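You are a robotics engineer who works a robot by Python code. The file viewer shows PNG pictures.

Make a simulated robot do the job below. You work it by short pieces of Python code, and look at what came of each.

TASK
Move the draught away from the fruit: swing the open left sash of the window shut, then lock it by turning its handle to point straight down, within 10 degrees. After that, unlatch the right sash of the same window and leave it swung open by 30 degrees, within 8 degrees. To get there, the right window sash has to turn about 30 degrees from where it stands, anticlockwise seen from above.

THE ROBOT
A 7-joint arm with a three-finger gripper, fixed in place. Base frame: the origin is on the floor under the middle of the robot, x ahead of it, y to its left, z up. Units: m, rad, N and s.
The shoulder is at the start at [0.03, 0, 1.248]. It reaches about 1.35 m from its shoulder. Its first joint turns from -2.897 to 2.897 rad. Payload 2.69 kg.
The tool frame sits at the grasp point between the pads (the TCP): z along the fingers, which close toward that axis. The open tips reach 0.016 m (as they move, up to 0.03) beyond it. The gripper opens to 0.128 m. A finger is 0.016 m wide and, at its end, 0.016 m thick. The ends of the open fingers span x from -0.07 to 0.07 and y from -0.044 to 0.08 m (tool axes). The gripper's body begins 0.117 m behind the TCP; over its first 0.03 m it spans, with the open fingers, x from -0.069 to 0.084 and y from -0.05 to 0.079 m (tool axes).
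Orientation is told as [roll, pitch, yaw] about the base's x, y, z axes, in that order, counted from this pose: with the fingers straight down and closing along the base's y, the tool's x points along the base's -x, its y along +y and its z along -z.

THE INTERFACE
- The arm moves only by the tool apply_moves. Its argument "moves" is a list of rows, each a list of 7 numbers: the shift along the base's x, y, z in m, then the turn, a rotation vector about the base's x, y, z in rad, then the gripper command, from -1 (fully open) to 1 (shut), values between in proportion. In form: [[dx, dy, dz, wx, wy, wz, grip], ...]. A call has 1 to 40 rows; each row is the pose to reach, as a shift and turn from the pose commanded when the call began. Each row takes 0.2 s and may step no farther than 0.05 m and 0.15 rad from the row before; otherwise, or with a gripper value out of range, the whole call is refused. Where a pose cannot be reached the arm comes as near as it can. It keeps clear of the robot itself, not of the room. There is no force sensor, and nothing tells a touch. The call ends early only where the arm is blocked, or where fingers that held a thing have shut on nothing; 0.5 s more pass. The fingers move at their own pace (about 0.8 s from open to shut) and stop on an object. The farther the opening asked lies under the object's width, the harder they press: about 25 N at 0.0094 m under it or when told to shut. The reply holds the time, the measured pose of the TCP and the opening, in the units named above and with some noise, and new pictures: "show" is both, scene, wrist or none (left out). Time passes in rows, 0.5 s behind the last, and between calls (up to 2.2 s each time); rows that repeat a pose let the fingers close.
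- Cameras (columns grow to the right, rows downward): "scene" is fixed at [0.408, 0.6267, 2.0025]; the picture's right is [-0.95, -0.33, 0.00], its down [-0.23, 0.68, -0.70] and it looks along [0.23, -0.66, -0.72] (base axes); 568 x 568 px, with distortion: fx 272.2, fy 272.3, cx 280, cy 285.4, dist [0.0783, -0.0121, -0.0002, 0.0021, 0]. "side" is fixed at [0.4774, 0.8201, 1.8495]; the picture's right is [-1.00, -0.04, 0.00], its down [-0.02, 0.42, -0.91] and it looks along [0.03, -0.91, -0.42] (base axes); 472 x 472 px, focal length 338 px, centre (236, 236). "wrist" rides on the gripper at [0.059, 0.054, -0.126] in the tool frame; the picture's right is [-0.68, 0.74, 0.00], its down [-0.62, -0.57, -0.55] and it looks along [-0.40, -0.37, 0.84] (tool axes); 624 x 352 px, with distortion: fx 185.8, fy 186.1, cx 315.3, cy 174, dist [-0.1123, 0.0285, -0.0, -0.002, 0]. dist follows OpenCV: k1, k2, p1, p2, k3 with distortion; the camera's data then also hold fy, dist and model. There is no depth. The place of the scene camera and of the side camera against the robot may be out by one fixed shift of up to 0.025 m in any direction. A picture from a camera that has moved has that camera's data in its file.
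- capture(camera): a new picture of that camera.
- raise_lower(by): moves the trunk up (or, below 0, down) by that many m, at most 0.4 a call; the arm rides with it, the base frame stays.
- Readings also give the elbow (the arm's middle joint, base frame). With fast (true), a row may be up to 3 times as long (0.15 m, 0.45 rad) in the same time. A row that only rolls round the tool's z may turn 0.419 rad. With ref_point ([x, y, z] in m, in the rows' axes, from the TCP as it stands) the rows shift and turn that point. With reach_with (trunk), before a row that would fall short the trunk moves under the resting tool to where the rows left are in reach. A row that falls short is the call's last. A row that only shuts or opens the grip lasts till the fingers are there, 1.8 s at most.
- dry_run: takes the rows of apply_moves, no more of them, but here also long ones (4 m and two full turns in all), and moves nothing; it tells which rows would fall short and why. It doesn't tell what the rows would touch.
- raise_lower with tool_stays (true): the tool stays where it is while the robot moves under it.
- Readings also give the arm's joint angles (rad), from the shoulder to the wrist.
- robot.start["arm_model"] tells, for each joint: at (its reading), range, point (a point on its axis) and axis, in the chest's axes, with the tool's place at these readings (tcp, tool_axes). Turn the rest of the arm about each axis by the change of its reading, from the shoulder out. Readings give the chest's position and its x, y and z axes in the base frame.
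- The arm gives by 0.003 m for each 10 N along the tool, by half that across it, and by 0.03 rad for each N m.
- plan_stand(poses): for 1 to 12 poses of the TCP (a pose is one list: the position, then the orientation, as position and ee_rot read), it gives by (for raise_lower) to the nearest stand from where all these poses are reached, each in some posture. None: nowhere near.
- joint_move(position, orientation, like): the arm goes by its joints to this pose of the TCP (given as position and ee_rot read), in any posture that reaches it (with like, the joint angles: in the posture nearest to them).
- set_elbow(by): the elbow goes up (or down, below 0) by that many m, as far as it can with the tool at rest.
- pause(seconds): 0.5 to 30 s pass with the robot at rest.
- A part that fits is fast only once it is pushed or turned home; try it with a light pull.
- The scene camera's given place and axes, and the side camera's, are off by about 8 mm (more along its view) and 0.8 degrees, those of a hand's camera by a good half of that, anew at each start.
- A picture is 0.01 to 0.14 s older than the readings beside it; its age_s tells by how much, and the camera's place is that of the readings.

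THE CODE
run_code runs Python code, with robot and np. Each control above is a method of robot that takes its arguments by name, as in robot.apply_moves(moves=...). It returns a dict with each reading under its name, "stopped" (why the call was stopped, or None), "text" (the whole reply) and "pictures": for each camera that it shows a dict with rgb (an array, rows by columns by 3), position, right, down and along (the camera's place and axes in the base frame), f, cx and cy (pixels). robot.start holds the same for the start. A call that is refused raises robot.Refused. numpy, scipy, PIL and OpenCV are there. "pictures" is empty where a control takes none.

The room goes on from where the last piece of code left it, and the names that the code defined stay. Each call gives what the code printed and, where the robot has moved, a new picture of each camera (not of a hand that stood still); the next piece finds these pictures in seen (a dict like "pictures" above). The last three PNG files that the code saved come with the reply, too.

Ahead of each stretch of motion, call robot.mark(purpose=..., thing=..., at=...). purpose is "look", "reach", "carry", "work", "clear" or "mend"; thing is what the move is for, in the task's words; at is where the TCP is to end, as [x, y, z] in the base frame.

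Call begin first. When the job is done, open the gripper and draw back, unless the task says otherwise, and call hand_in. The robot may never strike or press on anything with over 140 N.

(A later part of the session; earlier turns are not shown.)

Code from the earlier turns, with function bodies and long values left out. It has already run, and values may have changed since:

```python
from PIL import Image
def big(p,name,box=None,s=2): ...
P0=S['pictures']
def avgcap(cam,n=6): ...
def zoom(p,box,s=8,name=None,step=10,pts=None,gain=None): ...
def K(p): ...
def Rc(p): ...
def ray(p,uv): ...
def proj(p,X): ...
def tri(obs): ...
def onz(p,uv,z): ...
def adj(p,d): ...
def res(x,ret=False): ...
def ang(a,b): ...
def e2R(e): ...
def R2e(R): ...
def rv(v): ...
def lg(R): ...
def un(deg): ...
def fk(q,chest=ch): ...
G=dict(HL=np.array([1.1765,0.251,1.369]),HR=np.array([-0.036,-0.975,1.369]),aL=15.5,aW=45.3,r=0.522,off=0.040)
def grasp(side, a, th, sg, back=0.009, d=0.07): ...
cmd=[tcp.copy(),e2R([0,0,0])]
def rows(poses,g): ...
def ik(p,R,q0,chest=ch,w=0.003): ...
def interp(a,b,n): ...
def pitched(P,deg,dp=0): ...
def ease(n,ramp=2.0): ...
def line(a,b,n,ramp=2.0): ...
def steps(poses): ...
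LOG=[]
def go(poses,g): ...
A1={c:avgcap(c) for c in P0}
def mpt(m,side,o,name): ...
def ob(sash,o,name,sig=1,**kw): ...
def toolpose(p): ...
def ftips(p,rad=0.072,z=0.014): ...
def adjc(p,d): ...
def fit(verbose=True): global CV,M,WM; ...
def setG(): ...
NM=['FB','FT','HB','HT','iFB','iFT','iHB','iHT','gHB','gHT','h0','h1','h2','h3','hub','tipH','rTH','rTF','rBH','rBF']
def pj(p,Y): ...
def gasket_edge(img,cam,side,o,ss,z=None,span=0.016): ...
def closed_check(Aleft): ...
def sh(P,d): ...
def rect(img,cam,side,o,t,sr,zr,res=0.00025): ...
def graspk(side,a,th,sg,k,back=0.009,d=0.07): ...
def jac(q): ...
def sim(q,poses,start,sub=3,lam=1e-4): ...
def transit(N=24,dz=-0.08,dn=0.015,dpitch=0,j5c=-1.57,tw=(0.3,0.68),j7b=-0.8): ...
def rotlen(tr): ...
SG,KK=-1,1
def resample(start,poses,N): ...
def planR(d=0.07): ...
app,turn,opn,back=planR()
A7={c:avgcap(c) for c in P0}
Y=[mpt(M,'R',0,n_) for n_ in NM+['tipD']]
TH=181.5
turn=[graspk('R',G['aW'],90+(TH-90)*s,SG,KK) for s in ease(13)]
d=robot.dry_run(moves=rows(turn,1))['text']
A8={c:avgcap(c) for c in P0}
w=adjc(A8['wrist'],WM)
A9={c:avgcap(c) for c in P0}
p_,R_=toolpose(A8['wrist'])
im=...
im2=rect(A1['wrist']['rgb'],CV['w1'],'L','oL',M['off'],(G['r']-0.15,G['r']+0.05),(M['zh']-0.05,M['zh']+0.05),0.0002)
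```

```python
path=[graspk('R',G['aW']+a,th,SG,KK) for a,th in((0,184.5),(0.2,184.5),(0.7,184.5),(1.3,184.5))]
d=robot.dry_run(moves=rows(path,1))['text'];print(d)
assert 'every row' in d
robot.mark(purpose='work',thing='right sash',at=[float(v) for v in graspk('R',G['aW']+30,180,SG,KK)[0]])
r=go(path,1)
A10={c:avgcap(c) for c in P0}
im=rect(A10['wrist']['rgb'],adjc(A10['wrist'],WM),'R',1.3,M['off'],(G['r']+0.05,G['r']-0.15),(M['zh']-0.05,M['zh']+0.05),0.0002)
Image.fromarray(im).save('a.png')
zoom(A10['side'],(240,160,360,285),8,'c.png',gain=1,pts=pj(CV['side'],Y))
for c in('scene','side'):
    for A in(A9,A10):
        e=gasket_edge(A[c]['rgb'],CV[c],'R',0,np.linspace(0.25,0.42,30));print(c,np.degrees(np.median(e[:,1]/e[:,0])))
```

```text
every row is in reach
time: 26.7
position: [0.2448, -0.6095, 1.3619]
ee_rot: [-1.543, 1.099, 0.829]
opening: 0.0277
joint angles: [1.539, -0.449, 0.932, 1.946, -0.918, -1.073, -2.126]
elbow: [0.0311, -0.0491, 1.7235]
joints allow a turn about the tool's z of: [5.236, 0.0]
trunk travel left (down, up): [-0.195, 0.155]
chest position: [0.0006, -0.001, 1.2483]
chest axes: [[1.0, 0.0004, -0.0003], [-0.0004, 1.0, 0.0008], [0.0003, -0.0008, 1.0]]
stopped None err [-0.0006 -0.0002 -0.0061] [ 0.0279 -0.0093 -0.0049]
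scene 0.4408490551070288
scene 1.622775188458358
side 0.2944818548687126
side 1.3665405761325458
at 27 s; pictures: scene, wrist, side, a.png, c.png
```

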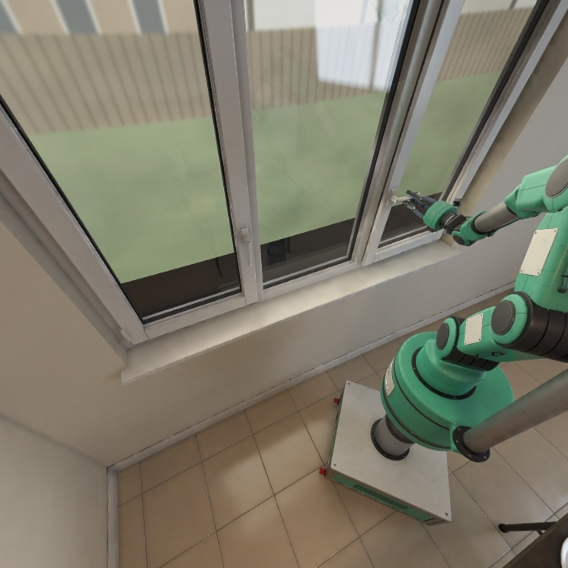

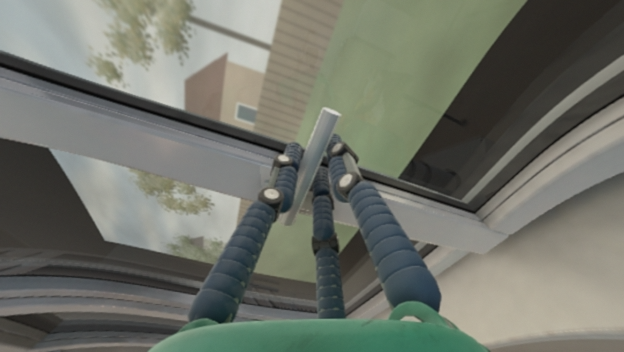

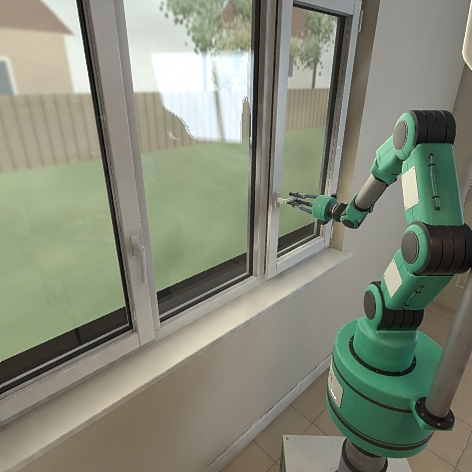

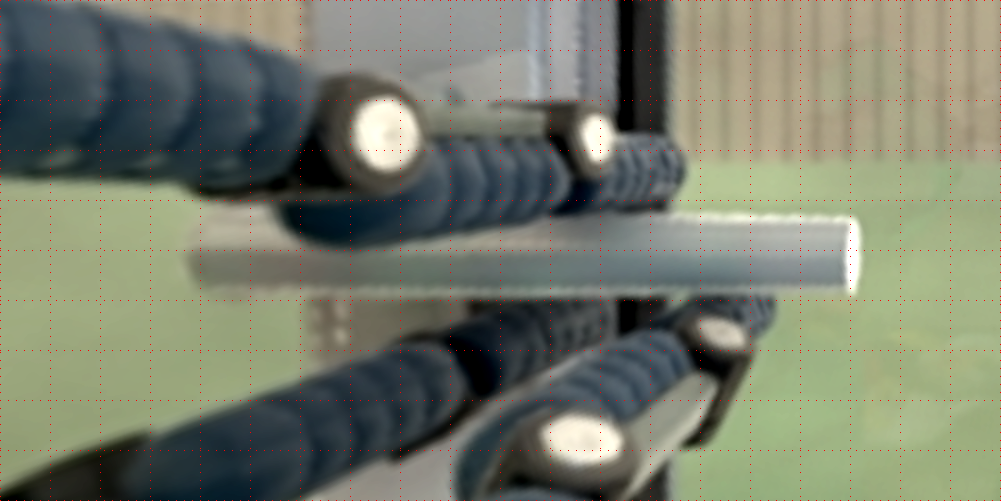

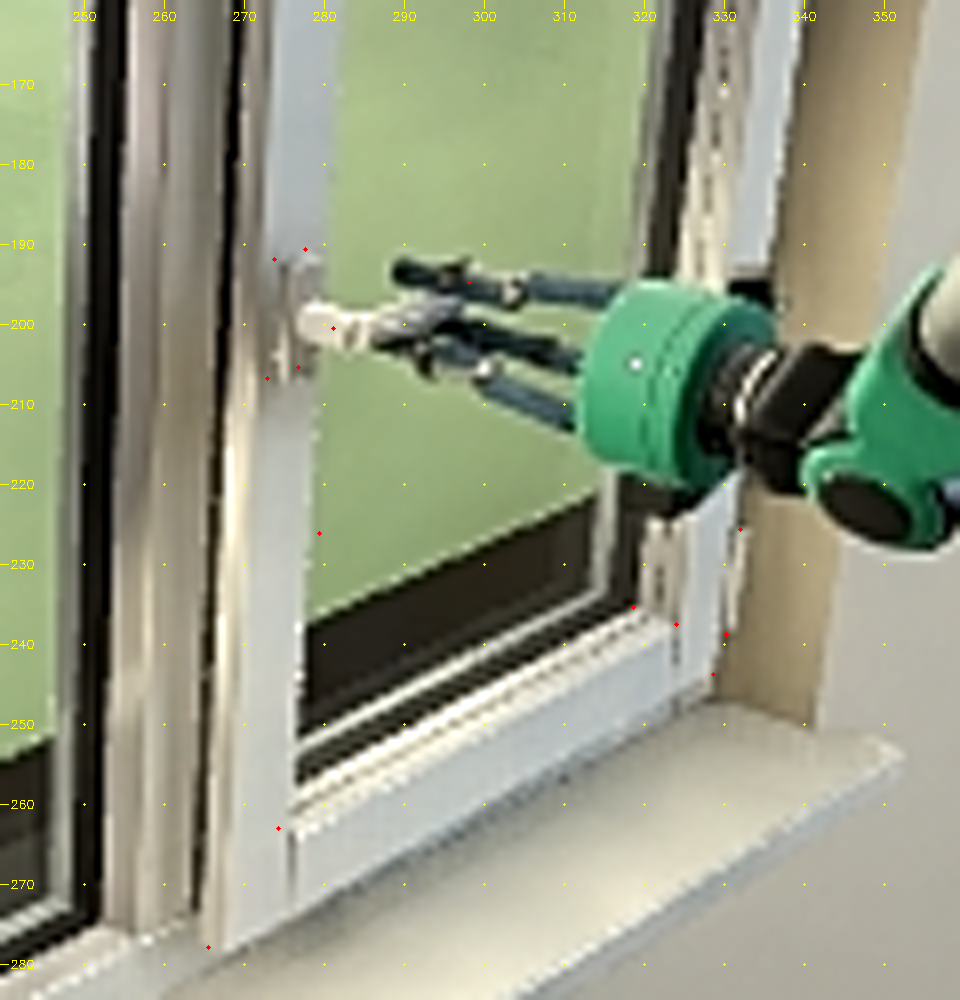

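```python
path=[graspk('R',G['aW']+1.3+28.7*s,184.5-3.0*min(1,(i+1)/3),SG,KK) for i,s in enumerate(ease(14,3))];print(steps(path))
d=robot.dry_run(moves=rows(path,1))['text'];print(d)
assert 'every row' in d
robot.mark(purpose='work',thing='right sash',at=[float(v) for v in path[-1][0]])
r=go(path,1)
A11={c:avgcap(c) for c in P0}
Y=[mpt(M,'R',30,n_) for n_ in NM]
zoom(A11['side'],(250,150,400,310),7,'c.png',gain=1,pts=pj(CV['side'],Y))
zoom(A11['scene'],(350,150,520,310),6,'b.png',gain=1,pts=pj(CV['scene'],Y))
zoom(A11['wrist'],(0,0,624,352),2,'a.png',gain=1,step=50,pts=pj(adjc(A11['wrist'],WM),Y))
```

```text
(np.float64(0.02084964740649669), np.float64(0.04553722684748851))
every row is in reach
time: 29.9
position: [0.0362, -0.5198, 1.3618]
ee_rot: [-1.557, 1.058, 1.327]
opening: 0.0259
joint angles: [2.103, -0.227, 0.887, 1.737, -1.78, -1.752, -1.902]
elbow: [-0.0413, -0.1232, 1.7078]
joints allow a turn about the tool's z of: [5.061, -1.396]
trunk travel left (down, up): [-0.195, 0.155]
chest position: [0.0004, -0.0008, 1.2483]
chest axes: [[1.0, 0.0004, -0.0002], [-0.0004, 1.0, 0.0007], [0.0002, -0.0007, 1.0]]
stopped None err [-0.001  -0.0007 -0.0025] [0.0166 0.0026 0.0051]
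at 30 s; pictures: scene, wrist, side, c.png, b.png, a.png
```

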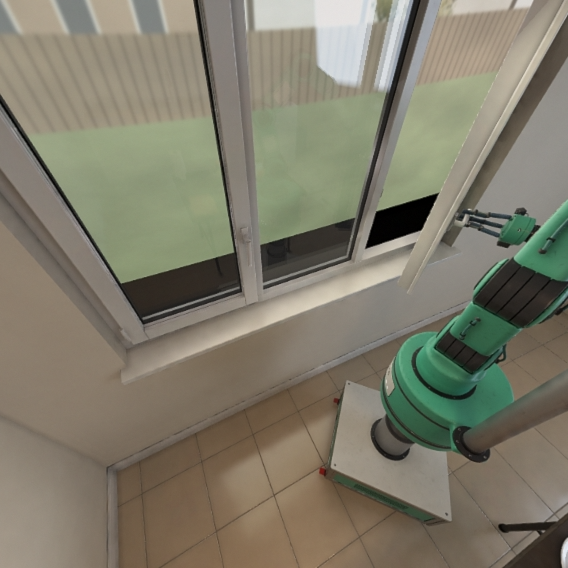

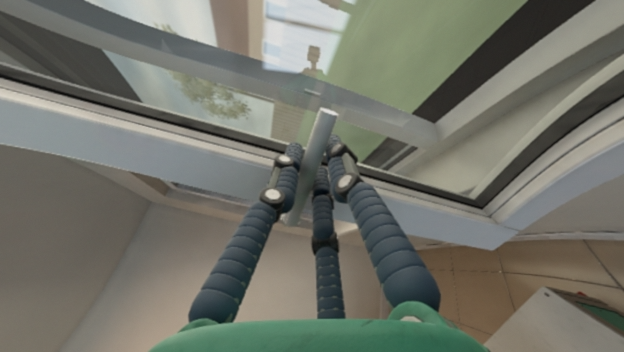

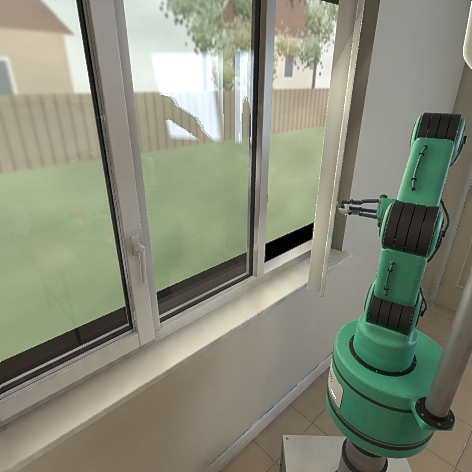

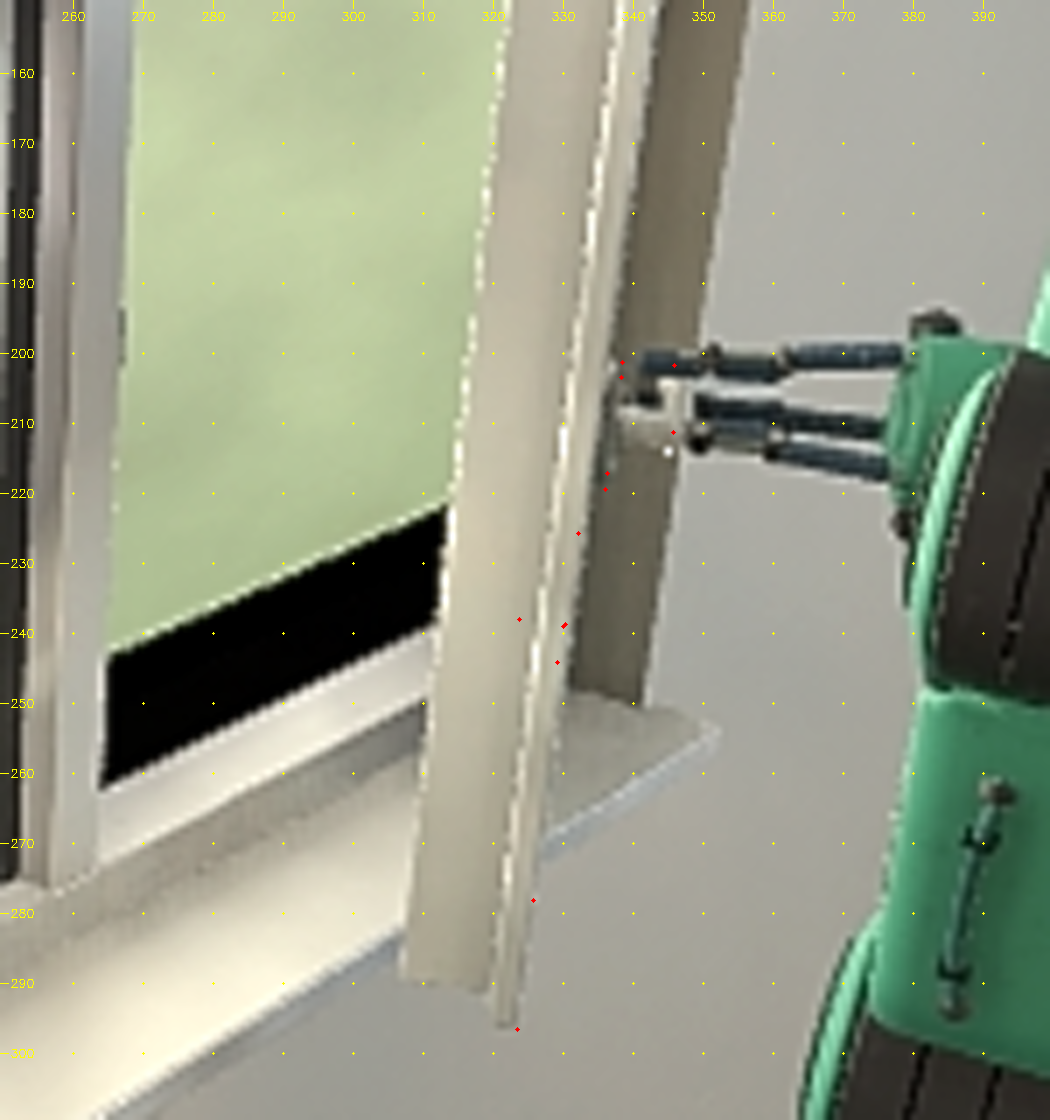

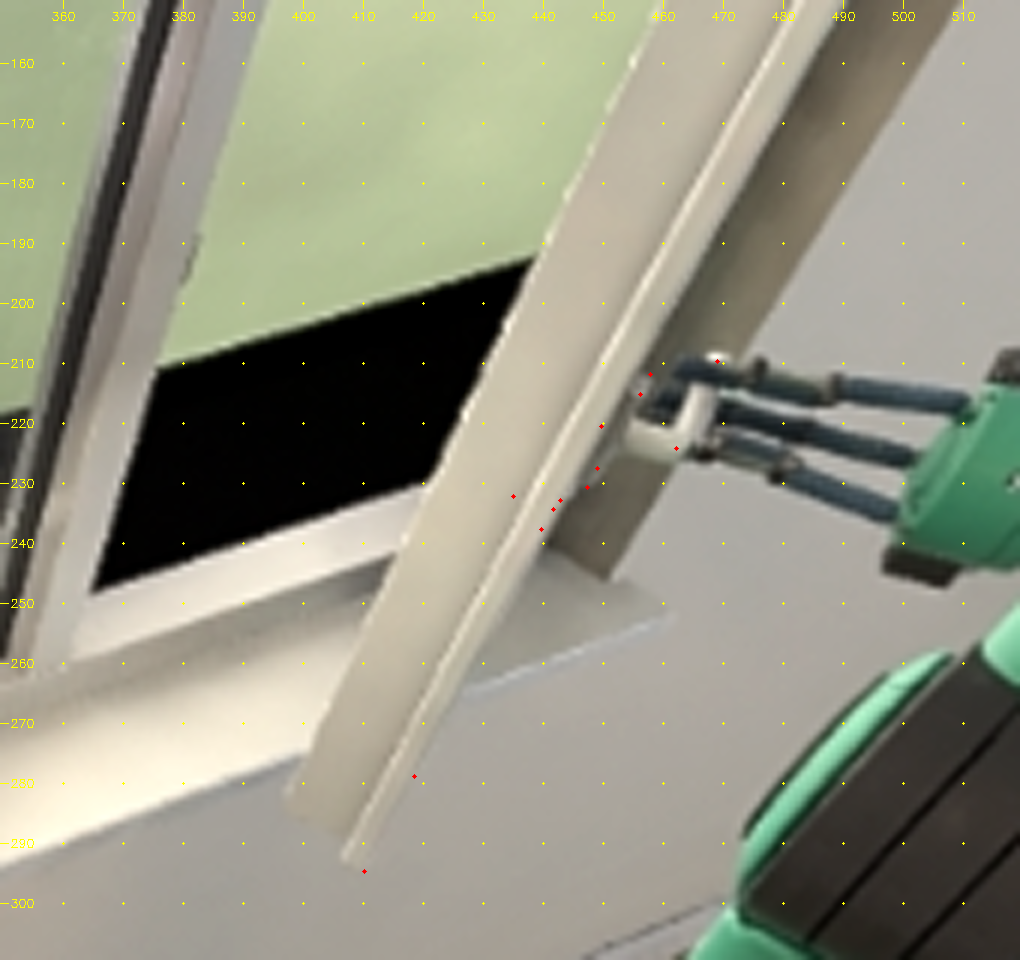

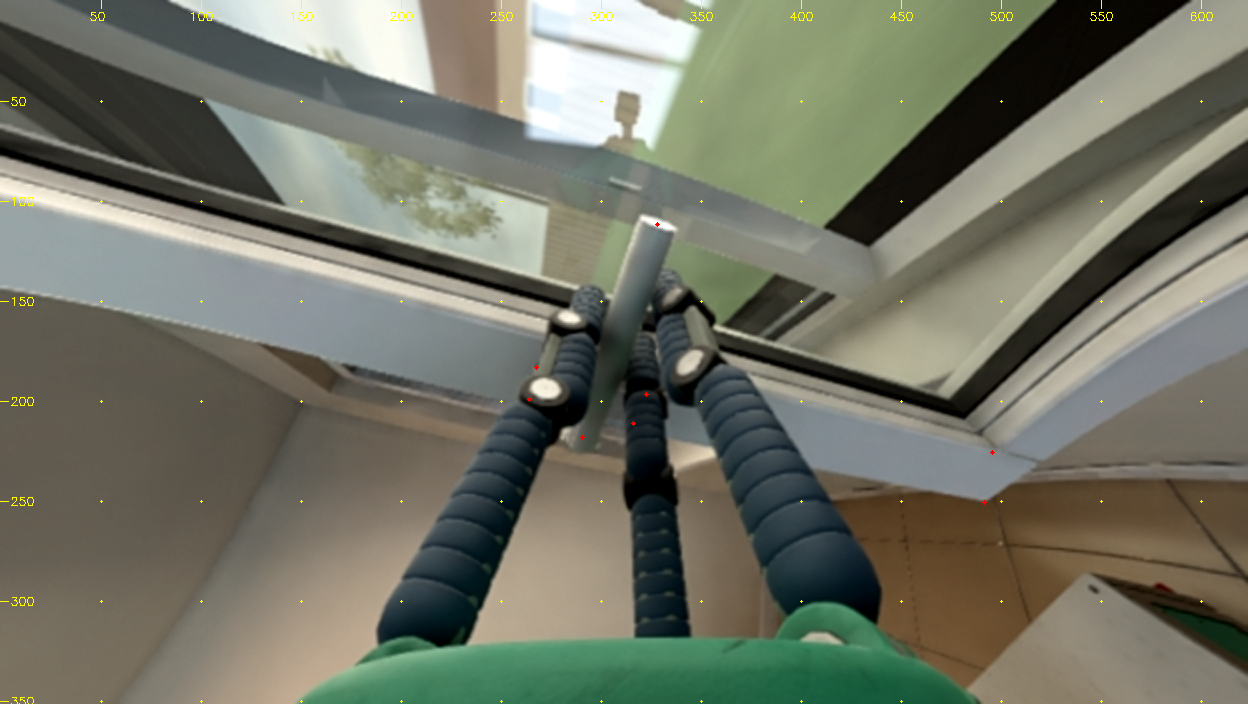

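```python
n2=un(G['aW']+30)[1]
end=(cmd[0]+0.10*n2,cmd[1].copy())
path=[(cmd[0].copy(),cmd[1].copy())]+line(tuple(cmd),end,5,1)
d=robot.dry_run(moves=rows(path,-1))['text'];print(d)
assert 'every row' in d
robot.mark(purpose='clear',thing='handle of the right sash',at=[float(v) for v in end[0]])
r=go(path,-1)
```

```text
every row is in reach
time: 32.7
position: [-0.059, -0.4922, 1.364]
ee_rot: [-1.568, 1.076, 1.309]
opening: 0.1277
joint angles: [2.281, -0.169, 0.883, 1.663, -1.904, -1.873, -1.932]
elbow: [-0.0814, -0.1256, 1.6995]
joints allow a turn about the tool's z of: [5.061, -1.222]
trunk travel left (down, up): [-0.195, 0.155]
chest position: [0.0003, -0.0001, 1.2484]
chest axes: [[1.0, 0.0004, -0.0001], [-0.0004, 1.0, 0.0], [0.0001, 0.0, 1.0]]
stopped None err [ 0.0005  0.0011 -0.0003] [-0.0022  0.002  -0.0033]
at 33 s; pictures: scene, wrist, side
```

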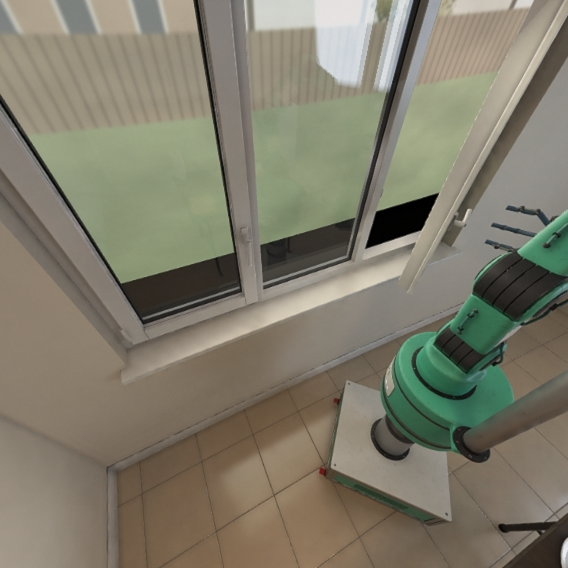

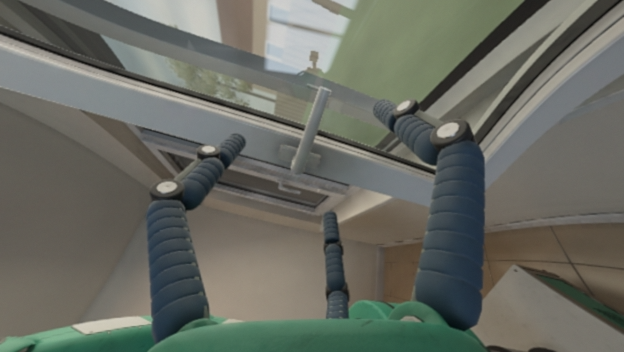

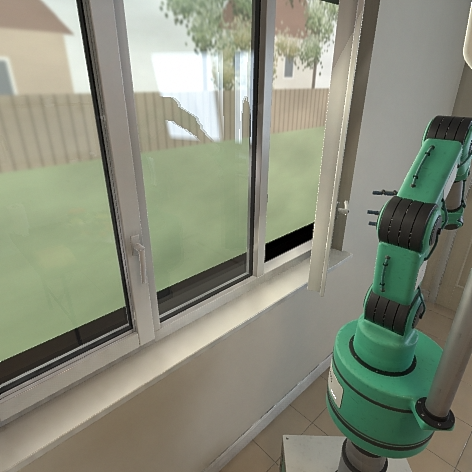

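```python
A12={c:avgcap(c) for c in P0}
closed_check(A12)
Y=[mpt(M,'R',a,n_) for a in(22,30,38) for n_ in('FB','hub')]
zoom(A12['side'],(280,180,380,310),7,'c.png',gain=1,pts=pj(CV['side'],Y))
zoom(A12['scene'],(380,190,500,310),7,'b.png',gain=1,pts=pj(CV['scene'],Y))
ims=[rect(A12[c]['rgb'],CV[c],'L',0,M['off'],(G['r']-0.06,G['r']+0.07),(M['zh']-0.14,M['zh']+0.05),0.0004) for c in('scene','side')]
Image.fromarray(np.hstack(ims)).save('a.png')
```

```text
scene left slope deg -0.025487356061645733 at hinge 0.0016623305272485593 rms 0.0006382783989956355 right slope -0.15745665785711466 mean 0.0018466666666666677 => left open deg -0.03267993370465093
side left slope deg 0.03225223748919105 at hinge 0.0016061471875148082 rms 0.0004625784056404362 right slope -0.07662207573234878 mean -0.00035333333333333305 => left open deg 0.10870884459101046
at 33 s; pictures: c.png, b.png, a.png
```

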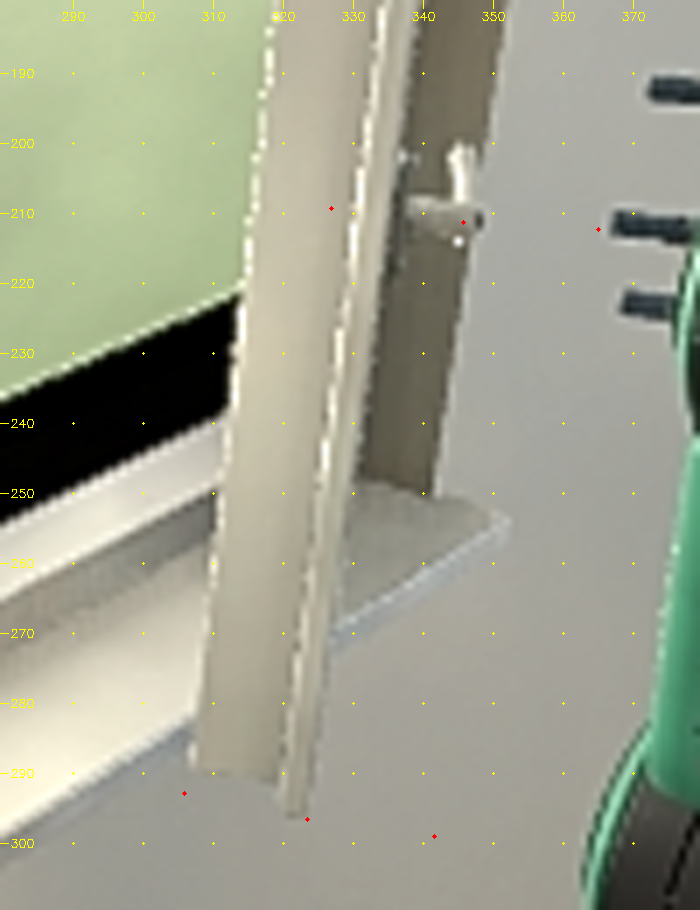

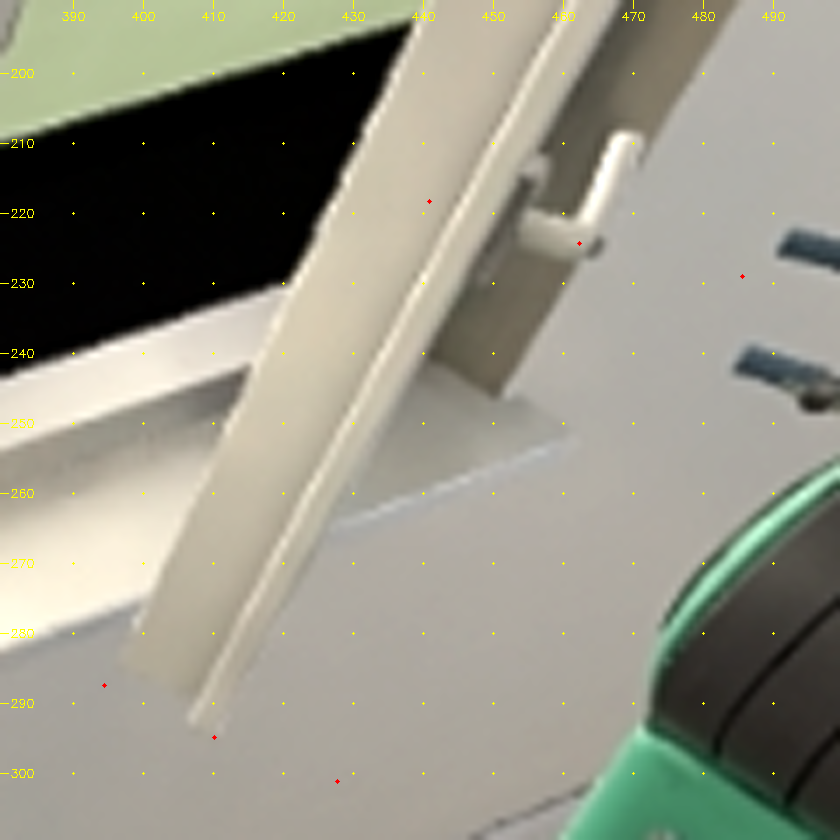

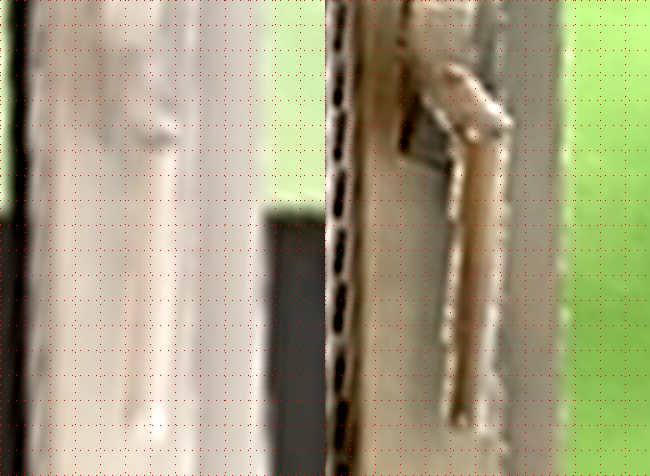

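Request:
hand_in()

```text
Handed in.
```

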